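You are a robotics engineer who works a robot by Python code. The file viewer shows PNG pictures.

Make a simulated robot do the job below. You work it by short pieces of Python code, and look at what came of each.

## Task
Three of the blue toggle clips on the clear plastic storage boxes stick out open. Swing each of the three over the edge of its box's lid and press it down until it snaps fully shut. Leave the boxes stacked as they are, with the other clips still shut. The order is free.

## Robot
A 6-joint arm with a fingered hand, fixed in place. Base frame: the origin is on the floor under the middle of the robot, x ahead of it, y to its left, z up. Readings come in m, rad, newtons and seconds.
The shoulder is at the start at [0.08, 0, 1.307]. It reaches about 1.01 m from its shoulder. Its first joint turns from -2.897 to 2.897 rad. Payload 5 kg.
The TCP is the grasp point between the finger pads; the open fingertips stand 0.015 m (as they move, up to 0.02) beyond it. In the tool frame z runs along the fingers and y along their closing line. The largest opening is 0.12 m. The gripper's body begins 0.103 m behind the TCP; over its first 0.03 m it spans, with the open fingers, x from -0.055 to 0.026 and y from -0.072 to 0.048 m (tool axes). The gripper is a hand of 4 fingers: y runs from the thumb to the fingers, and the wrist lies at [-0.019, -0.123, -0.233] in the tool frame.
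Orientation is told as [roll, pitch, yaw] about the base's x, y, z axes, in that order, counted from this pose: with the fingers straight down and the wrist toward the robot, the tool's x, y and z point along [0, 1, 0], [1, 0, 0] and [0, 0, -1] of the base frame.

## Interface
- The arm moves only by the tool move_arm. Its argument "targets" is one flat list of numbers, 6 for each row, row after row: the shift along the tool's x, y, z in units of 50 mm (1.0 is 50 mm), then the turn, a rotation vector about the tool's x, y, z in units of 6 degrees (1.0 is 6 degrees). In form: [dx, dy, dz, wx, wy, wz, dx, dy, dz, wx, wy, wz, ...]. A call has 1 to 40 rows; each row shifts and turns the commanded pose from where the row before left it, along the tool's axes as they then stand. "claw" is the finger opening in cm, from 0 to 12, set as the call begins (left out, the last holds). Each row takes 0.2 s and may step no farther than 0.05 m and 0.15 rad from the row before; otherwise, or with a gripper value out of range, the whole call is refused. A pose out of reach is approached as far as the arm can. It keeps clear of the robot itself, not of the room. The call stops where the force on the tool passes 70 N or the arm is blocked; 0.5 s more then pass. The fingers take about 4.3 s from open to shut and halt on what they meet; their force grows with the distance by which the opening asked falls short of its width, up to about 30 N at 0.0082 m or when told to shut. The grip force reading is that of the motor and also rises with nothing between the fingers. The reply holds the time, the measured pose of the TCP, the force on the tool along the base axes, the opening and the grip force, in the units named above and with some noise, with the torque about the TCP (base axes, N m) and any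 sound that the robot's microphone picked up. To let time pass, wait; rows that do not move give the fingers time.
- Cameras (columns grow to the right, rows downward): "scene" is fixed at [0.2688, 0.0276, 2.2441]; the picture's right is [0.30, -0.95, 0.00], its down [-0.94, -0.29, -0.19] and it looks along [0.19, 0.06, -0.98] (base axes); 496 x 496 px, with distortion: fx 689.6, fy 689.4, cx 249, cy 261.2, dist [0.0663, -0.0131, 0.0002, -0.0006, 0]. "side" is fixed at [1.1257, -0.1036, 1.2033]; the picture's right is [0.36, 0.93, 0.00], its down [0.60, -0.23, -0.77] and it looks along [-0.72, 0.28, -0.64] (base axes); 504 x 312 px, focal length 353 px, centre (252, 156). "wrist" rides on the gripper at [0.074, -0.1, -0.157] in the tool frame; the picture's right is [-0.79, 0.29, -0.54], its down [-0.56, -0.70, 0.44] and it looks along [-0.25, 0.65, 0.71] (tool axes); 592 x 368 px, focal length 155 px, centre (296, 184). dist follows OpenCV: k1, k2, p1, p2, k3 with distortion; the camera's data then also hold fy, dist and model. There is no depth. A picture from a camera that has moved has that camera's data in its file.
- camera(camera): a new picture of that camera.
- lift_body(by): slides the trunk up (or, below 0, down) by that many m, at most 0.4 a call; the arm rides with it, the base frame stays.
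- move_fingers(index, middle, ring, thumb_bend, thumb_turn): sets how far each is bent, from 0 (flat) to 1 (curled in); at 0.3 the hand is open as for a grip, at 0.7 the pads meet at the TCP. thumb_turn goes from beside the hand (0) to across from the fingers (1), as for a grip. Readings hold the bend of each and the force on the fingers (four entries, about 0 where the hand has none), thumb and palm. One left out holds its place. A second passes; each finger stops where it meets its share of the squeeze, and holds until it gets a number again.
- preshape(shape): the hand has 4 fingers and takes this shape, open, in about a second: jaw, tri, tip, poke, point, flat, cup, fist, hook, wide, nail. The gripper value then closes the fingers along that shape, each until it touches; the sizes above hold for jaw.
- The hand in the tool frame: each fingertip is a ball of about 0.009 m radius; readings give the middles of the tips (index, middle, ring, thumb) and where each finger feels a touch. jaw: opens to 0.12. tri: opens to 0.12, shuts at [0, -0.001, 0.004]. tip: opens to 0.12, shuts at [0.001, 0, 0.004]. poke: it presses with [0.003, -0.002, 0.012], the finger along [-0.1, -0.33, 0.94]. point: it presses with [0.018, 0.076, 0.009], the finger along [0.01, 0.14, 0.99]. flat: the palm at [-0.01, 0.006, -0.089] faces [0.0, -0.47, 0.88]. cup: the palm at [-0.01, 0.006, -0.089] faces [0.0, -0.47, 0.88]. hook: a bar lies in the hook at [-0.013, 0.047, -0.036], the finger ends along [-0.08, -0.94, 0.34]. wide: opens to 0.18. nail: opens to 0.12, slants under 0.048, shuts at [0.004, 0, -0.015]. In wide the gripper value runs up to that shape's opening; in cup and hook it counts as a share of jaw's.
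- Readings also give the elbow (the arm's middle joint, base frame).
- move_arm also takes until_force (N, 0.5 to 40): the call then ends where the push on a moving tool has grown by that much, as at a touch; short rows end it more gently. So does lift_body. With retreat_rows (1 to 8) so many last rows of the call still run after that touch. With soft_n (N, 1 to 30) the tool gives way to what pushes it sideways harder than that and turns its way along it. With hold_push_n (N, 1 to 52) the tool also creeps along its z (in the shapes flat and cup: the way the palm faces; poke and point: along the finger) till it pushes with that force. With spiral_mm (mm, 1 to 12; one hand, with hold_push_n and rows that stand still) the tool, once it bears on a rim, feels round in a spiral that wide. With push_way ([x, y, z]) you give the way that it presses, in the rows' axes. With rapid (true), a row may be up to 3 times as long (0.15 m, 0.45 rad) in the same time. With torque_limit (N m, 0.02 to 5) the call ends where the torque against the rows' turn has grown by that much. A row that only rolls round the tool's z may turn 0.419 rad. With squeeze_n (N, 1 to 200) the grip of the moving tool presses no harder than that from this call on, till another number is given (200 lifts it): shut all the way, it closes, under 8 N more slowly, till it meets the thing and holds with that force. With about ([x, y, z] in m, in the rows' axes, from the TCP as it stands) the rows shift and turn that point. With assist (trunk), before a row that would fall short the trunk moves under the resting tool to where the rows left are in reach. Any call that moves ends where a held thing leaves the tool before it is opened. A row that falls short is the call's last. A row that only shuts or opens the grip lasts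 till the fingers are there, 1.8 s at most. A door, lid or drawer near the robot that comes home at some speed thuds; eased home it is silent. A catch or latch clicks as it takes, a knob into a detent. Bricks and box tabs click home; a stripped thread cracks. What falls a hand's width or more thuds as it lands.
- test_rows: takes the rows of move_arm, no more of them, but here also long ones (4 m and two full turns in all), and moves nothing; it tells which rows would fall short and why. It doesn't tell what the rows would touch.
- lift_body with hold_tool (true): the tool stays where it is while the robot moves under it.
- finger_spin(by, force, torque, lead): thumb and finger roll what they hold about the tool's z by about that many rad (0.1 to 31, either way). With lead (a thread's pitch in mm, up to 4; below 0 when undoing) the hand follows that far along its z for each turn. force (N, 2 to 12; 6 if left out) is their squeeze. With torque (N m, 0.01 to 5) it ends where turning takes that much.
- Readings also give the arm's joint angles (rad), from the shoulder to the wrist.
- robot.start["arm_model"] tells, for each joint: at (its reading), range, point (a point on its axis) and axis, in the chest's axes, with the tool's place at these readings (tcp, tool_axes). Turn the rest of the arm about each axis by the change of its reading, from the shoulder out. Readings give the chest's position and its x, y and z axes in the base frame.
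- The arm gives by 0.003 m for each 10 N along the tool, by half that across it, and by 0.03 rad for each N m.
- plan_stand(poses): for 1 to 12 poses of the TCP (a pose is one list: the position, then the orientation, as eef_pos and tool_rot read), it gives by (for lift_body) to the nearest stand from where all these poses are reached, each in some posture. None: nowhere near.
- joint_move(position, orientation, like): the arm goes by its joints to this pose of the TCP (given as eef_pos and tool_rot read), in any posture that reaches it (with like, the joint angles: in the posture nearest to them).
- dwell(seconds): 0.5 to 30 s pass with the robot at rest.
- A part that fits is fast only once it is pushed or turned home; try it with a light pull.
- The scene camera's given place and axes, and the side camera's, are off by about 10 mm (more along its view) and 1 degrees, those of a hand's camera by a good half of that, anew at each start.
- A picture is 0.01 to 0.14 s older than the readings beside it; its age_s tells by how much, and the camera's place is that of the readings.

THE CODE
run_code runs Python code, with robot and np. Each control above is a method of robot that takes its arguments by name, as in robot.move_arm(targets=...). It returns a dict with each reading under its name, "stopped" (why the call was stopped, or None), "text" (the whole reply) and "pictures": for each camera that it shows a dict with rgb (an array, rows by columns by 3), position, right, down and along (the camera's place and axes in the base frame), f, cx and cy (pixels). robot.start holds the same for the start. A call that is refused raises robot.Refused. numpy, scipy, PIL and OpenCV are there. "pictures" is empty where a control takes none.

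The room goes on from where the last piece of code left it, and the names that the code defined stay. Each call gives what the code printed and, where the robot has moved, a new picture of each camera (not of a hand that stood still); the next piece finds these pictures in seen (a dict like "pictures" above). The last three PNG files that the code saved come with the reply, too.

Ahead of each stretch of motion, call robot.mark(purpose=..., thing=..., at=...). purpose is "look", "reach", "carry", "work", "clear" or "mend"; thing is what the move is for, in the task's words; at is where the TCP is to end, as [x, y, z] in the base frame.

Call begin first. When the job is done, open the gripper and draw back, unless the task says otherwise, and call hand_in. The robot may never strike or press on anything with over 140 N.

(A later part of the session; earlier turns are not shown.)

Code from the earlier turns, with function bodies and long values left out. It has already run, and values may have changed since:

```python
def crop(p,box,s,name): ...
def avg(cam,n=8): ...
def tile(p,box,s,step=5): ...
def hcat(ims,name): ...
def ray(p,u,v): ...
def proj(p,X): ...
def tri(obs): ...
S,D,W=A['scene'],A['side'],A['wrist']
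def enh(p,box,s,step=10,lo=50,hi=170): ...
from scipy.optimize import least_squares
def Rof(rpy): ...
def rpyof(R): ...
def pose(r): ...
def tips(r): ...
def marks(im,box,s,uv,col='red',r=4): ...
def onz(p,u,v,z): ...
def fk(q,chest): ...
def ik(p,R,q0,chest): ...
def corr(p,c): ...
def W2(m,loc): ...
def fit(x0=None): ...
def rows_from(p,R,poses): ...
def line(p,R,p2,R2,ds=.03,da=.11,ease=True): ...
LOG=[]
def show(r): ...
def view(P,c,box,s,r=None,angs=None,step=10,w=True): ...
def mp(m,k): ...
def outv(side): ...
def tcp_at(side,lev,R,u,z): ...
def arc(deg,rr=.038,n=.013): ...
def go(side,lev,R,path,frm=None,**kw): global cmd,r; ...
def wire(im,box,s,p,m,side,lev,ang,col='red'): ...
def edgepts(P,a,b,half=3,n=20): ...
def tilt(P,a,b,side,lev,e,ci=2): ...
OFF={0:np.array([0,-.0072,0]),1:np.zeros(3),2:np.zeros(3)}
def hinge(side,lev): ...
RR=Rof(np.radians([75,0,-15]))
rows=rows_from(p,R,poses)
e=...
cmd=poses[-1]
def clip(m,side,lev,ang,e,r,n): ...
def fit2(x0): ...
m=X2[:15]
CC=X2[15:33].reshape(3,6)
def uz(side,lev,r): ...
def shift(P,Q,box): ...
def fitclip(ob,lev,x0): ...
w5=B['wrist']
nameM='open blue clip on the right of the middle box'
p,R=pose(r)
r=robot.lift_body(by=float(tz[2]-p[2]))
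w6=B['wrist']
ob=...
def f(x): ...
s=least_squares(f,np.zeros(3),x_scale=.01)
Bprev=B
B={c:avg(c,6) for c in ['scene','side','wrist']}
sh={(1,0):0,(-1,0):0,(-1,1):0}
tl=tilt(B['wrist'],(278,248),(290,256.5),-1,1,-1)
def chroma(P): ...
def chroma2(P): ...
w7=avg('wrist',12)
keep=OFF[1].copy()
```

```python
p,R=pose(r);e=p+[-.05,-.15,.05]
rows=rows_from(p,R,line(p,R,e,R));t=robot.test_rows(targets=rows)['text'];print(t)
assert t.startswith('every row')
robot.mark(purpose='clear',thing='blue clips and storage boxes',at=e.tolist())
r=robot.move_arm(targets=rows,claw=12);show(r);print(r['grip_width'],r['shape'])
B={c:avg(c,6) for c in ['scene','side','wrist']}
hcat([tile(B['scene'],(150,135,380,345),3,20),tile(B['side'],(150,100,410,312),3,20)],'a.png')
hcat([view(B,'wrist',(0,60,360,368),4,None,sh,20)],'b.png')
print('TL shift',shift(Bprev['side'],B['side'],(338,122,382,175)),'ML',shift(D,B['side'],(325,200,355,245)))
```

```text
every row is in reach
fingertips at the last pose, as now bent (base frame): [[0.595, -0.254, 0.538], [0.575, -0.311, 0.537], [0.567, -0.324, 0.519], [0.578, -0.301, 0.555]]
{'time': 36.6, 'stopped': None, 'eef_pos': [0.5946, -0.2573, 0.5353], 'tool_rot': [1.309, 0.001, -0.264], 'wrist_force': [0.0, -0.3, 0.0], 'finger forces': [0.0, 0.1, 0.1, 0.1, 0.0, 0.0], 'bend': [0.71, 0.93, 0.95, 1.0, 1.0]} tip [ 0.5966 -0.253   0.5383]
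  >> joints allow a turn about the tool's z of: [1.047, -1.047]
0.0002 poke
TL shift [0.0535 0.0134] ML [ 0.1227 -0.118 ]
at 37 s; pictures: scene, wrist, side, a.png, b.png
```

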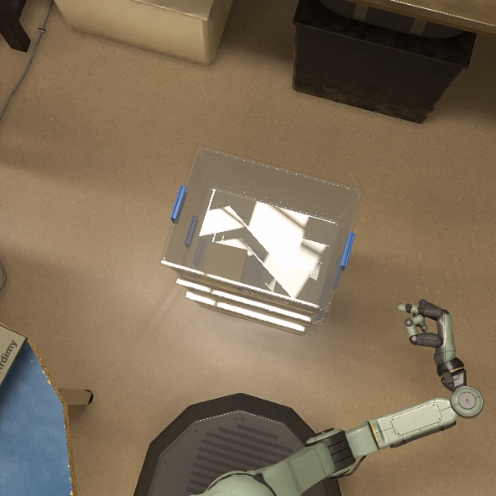

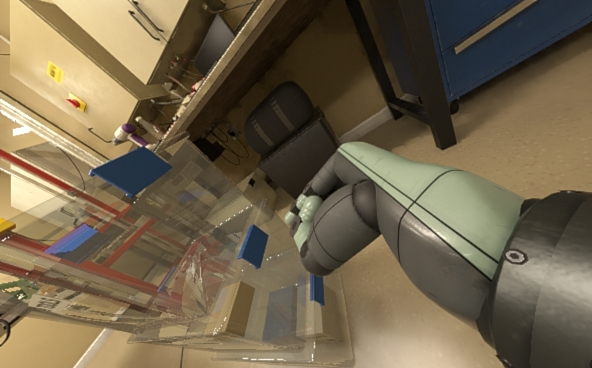

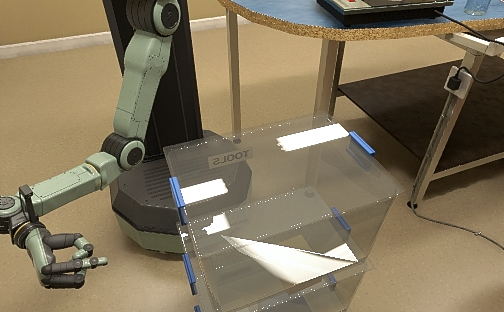

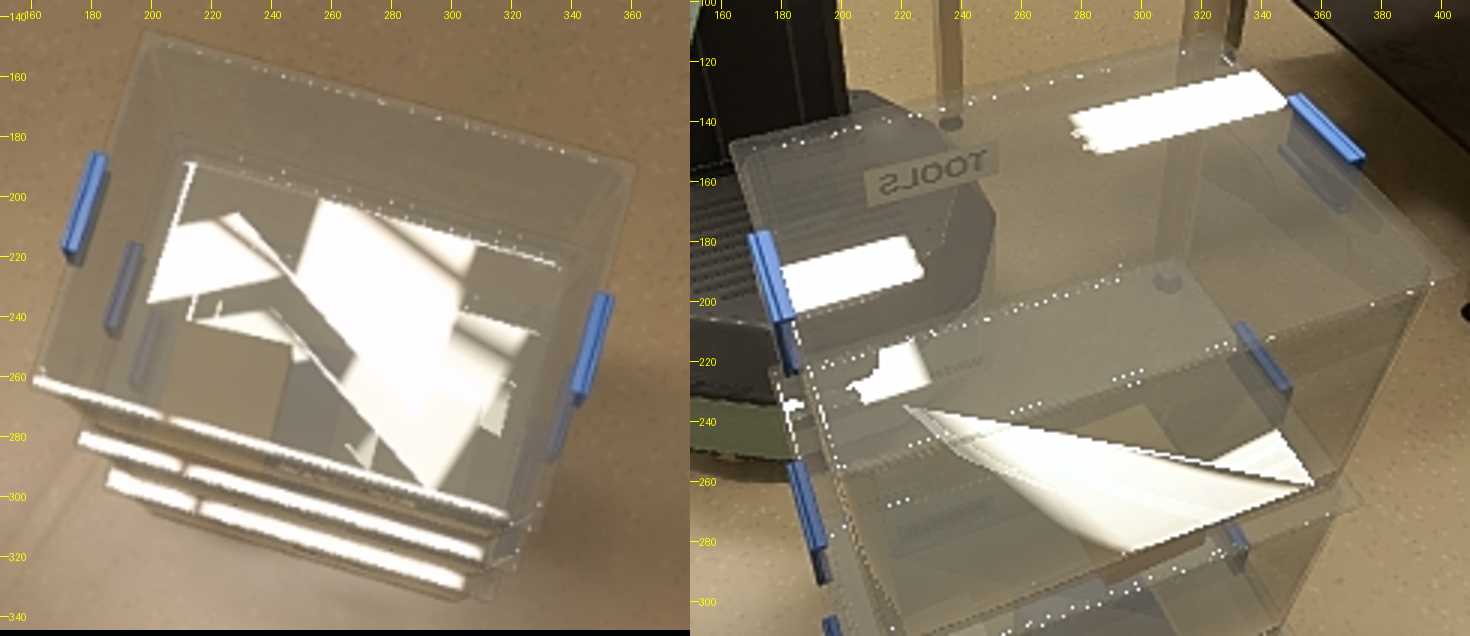

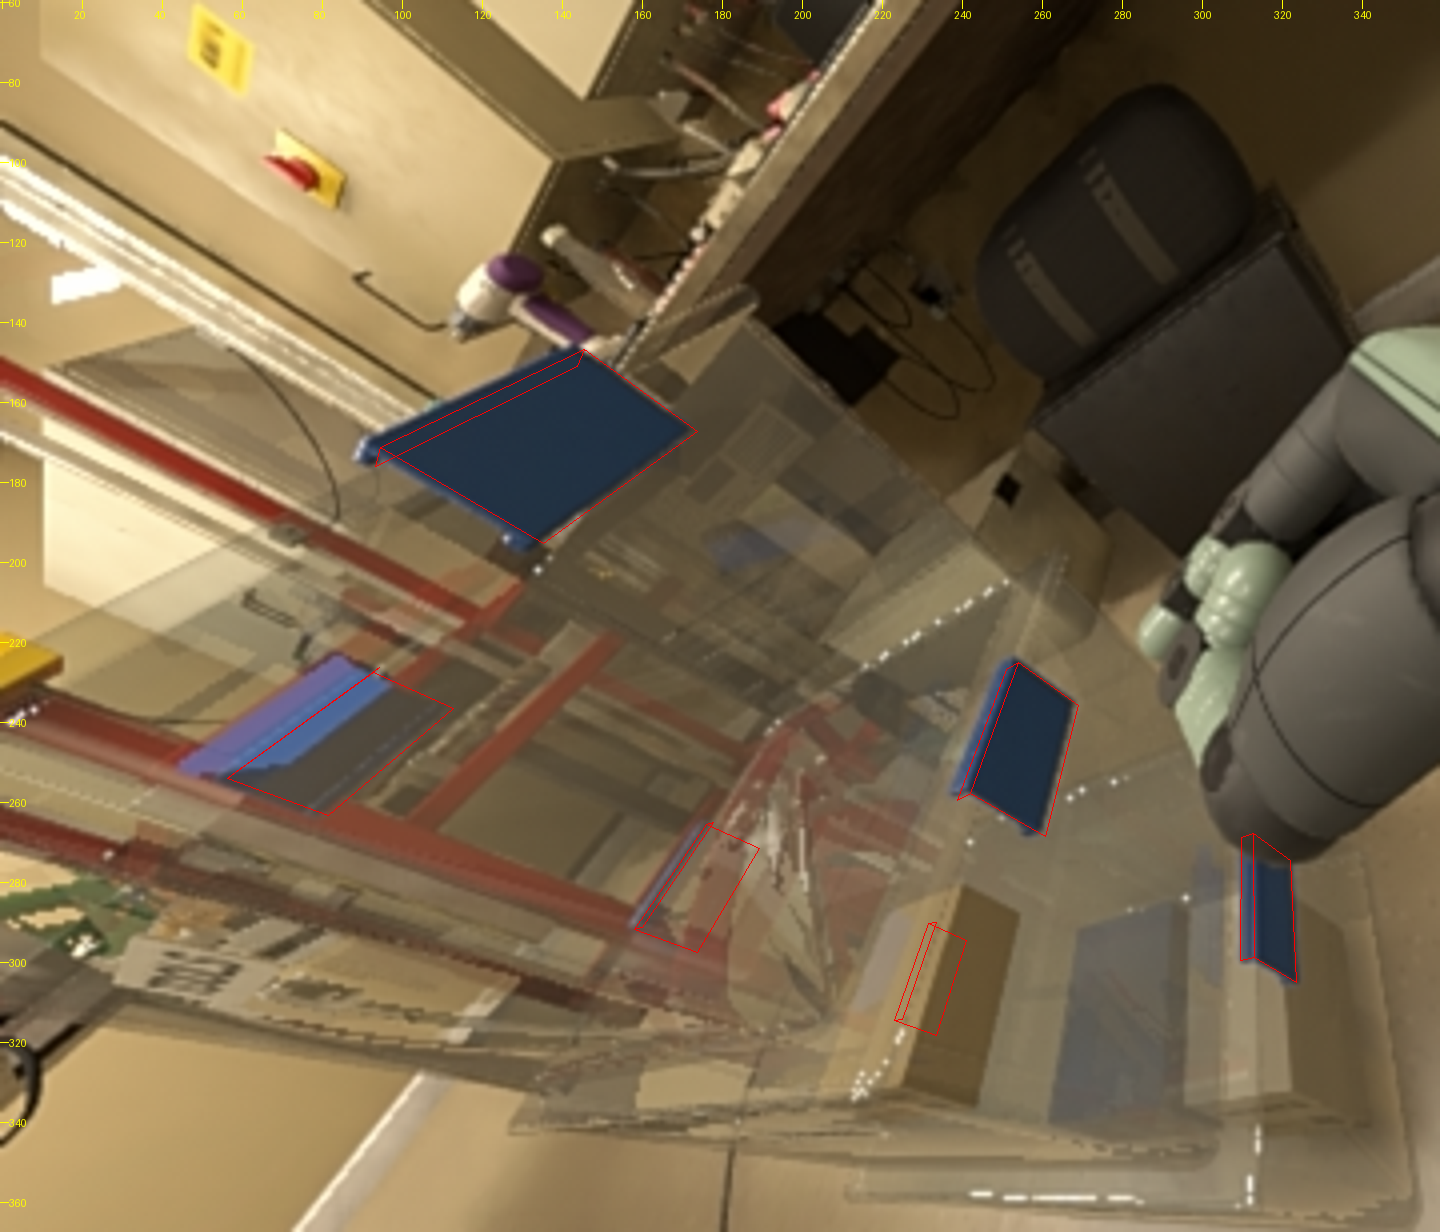

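```python
r=robot.preshape(shape='jaw');show(r);print(r['grip_width'],r['shape'])
```

```text
{'time': 37.5, 'stopped': None, 'eef_pos': [0.5947, -0.2568, 0.5348], 'tool_rot': [1.309, 0.001, -0.264], 'wrist_force': [-0.8, -0.2, 0.2], 'finger forces': [0.1, 0.1, 0.0, 0.0, 0.0, 0.0], 'bend': [0.32, 0.32, 0.33, 0.34, 0.98]} tip [ 0.6618 -0.2681  0.5422]
0.112 jaw
at 38 s; pictures: scene, wrist, side
```

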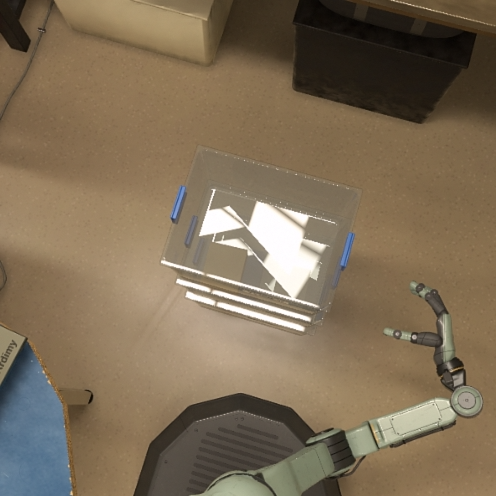

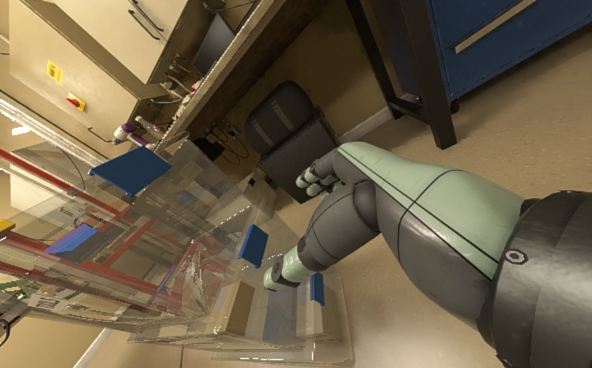

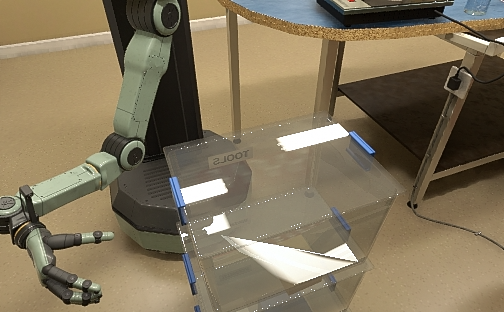

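Request:
hand_in()

```text
Handed in.
```

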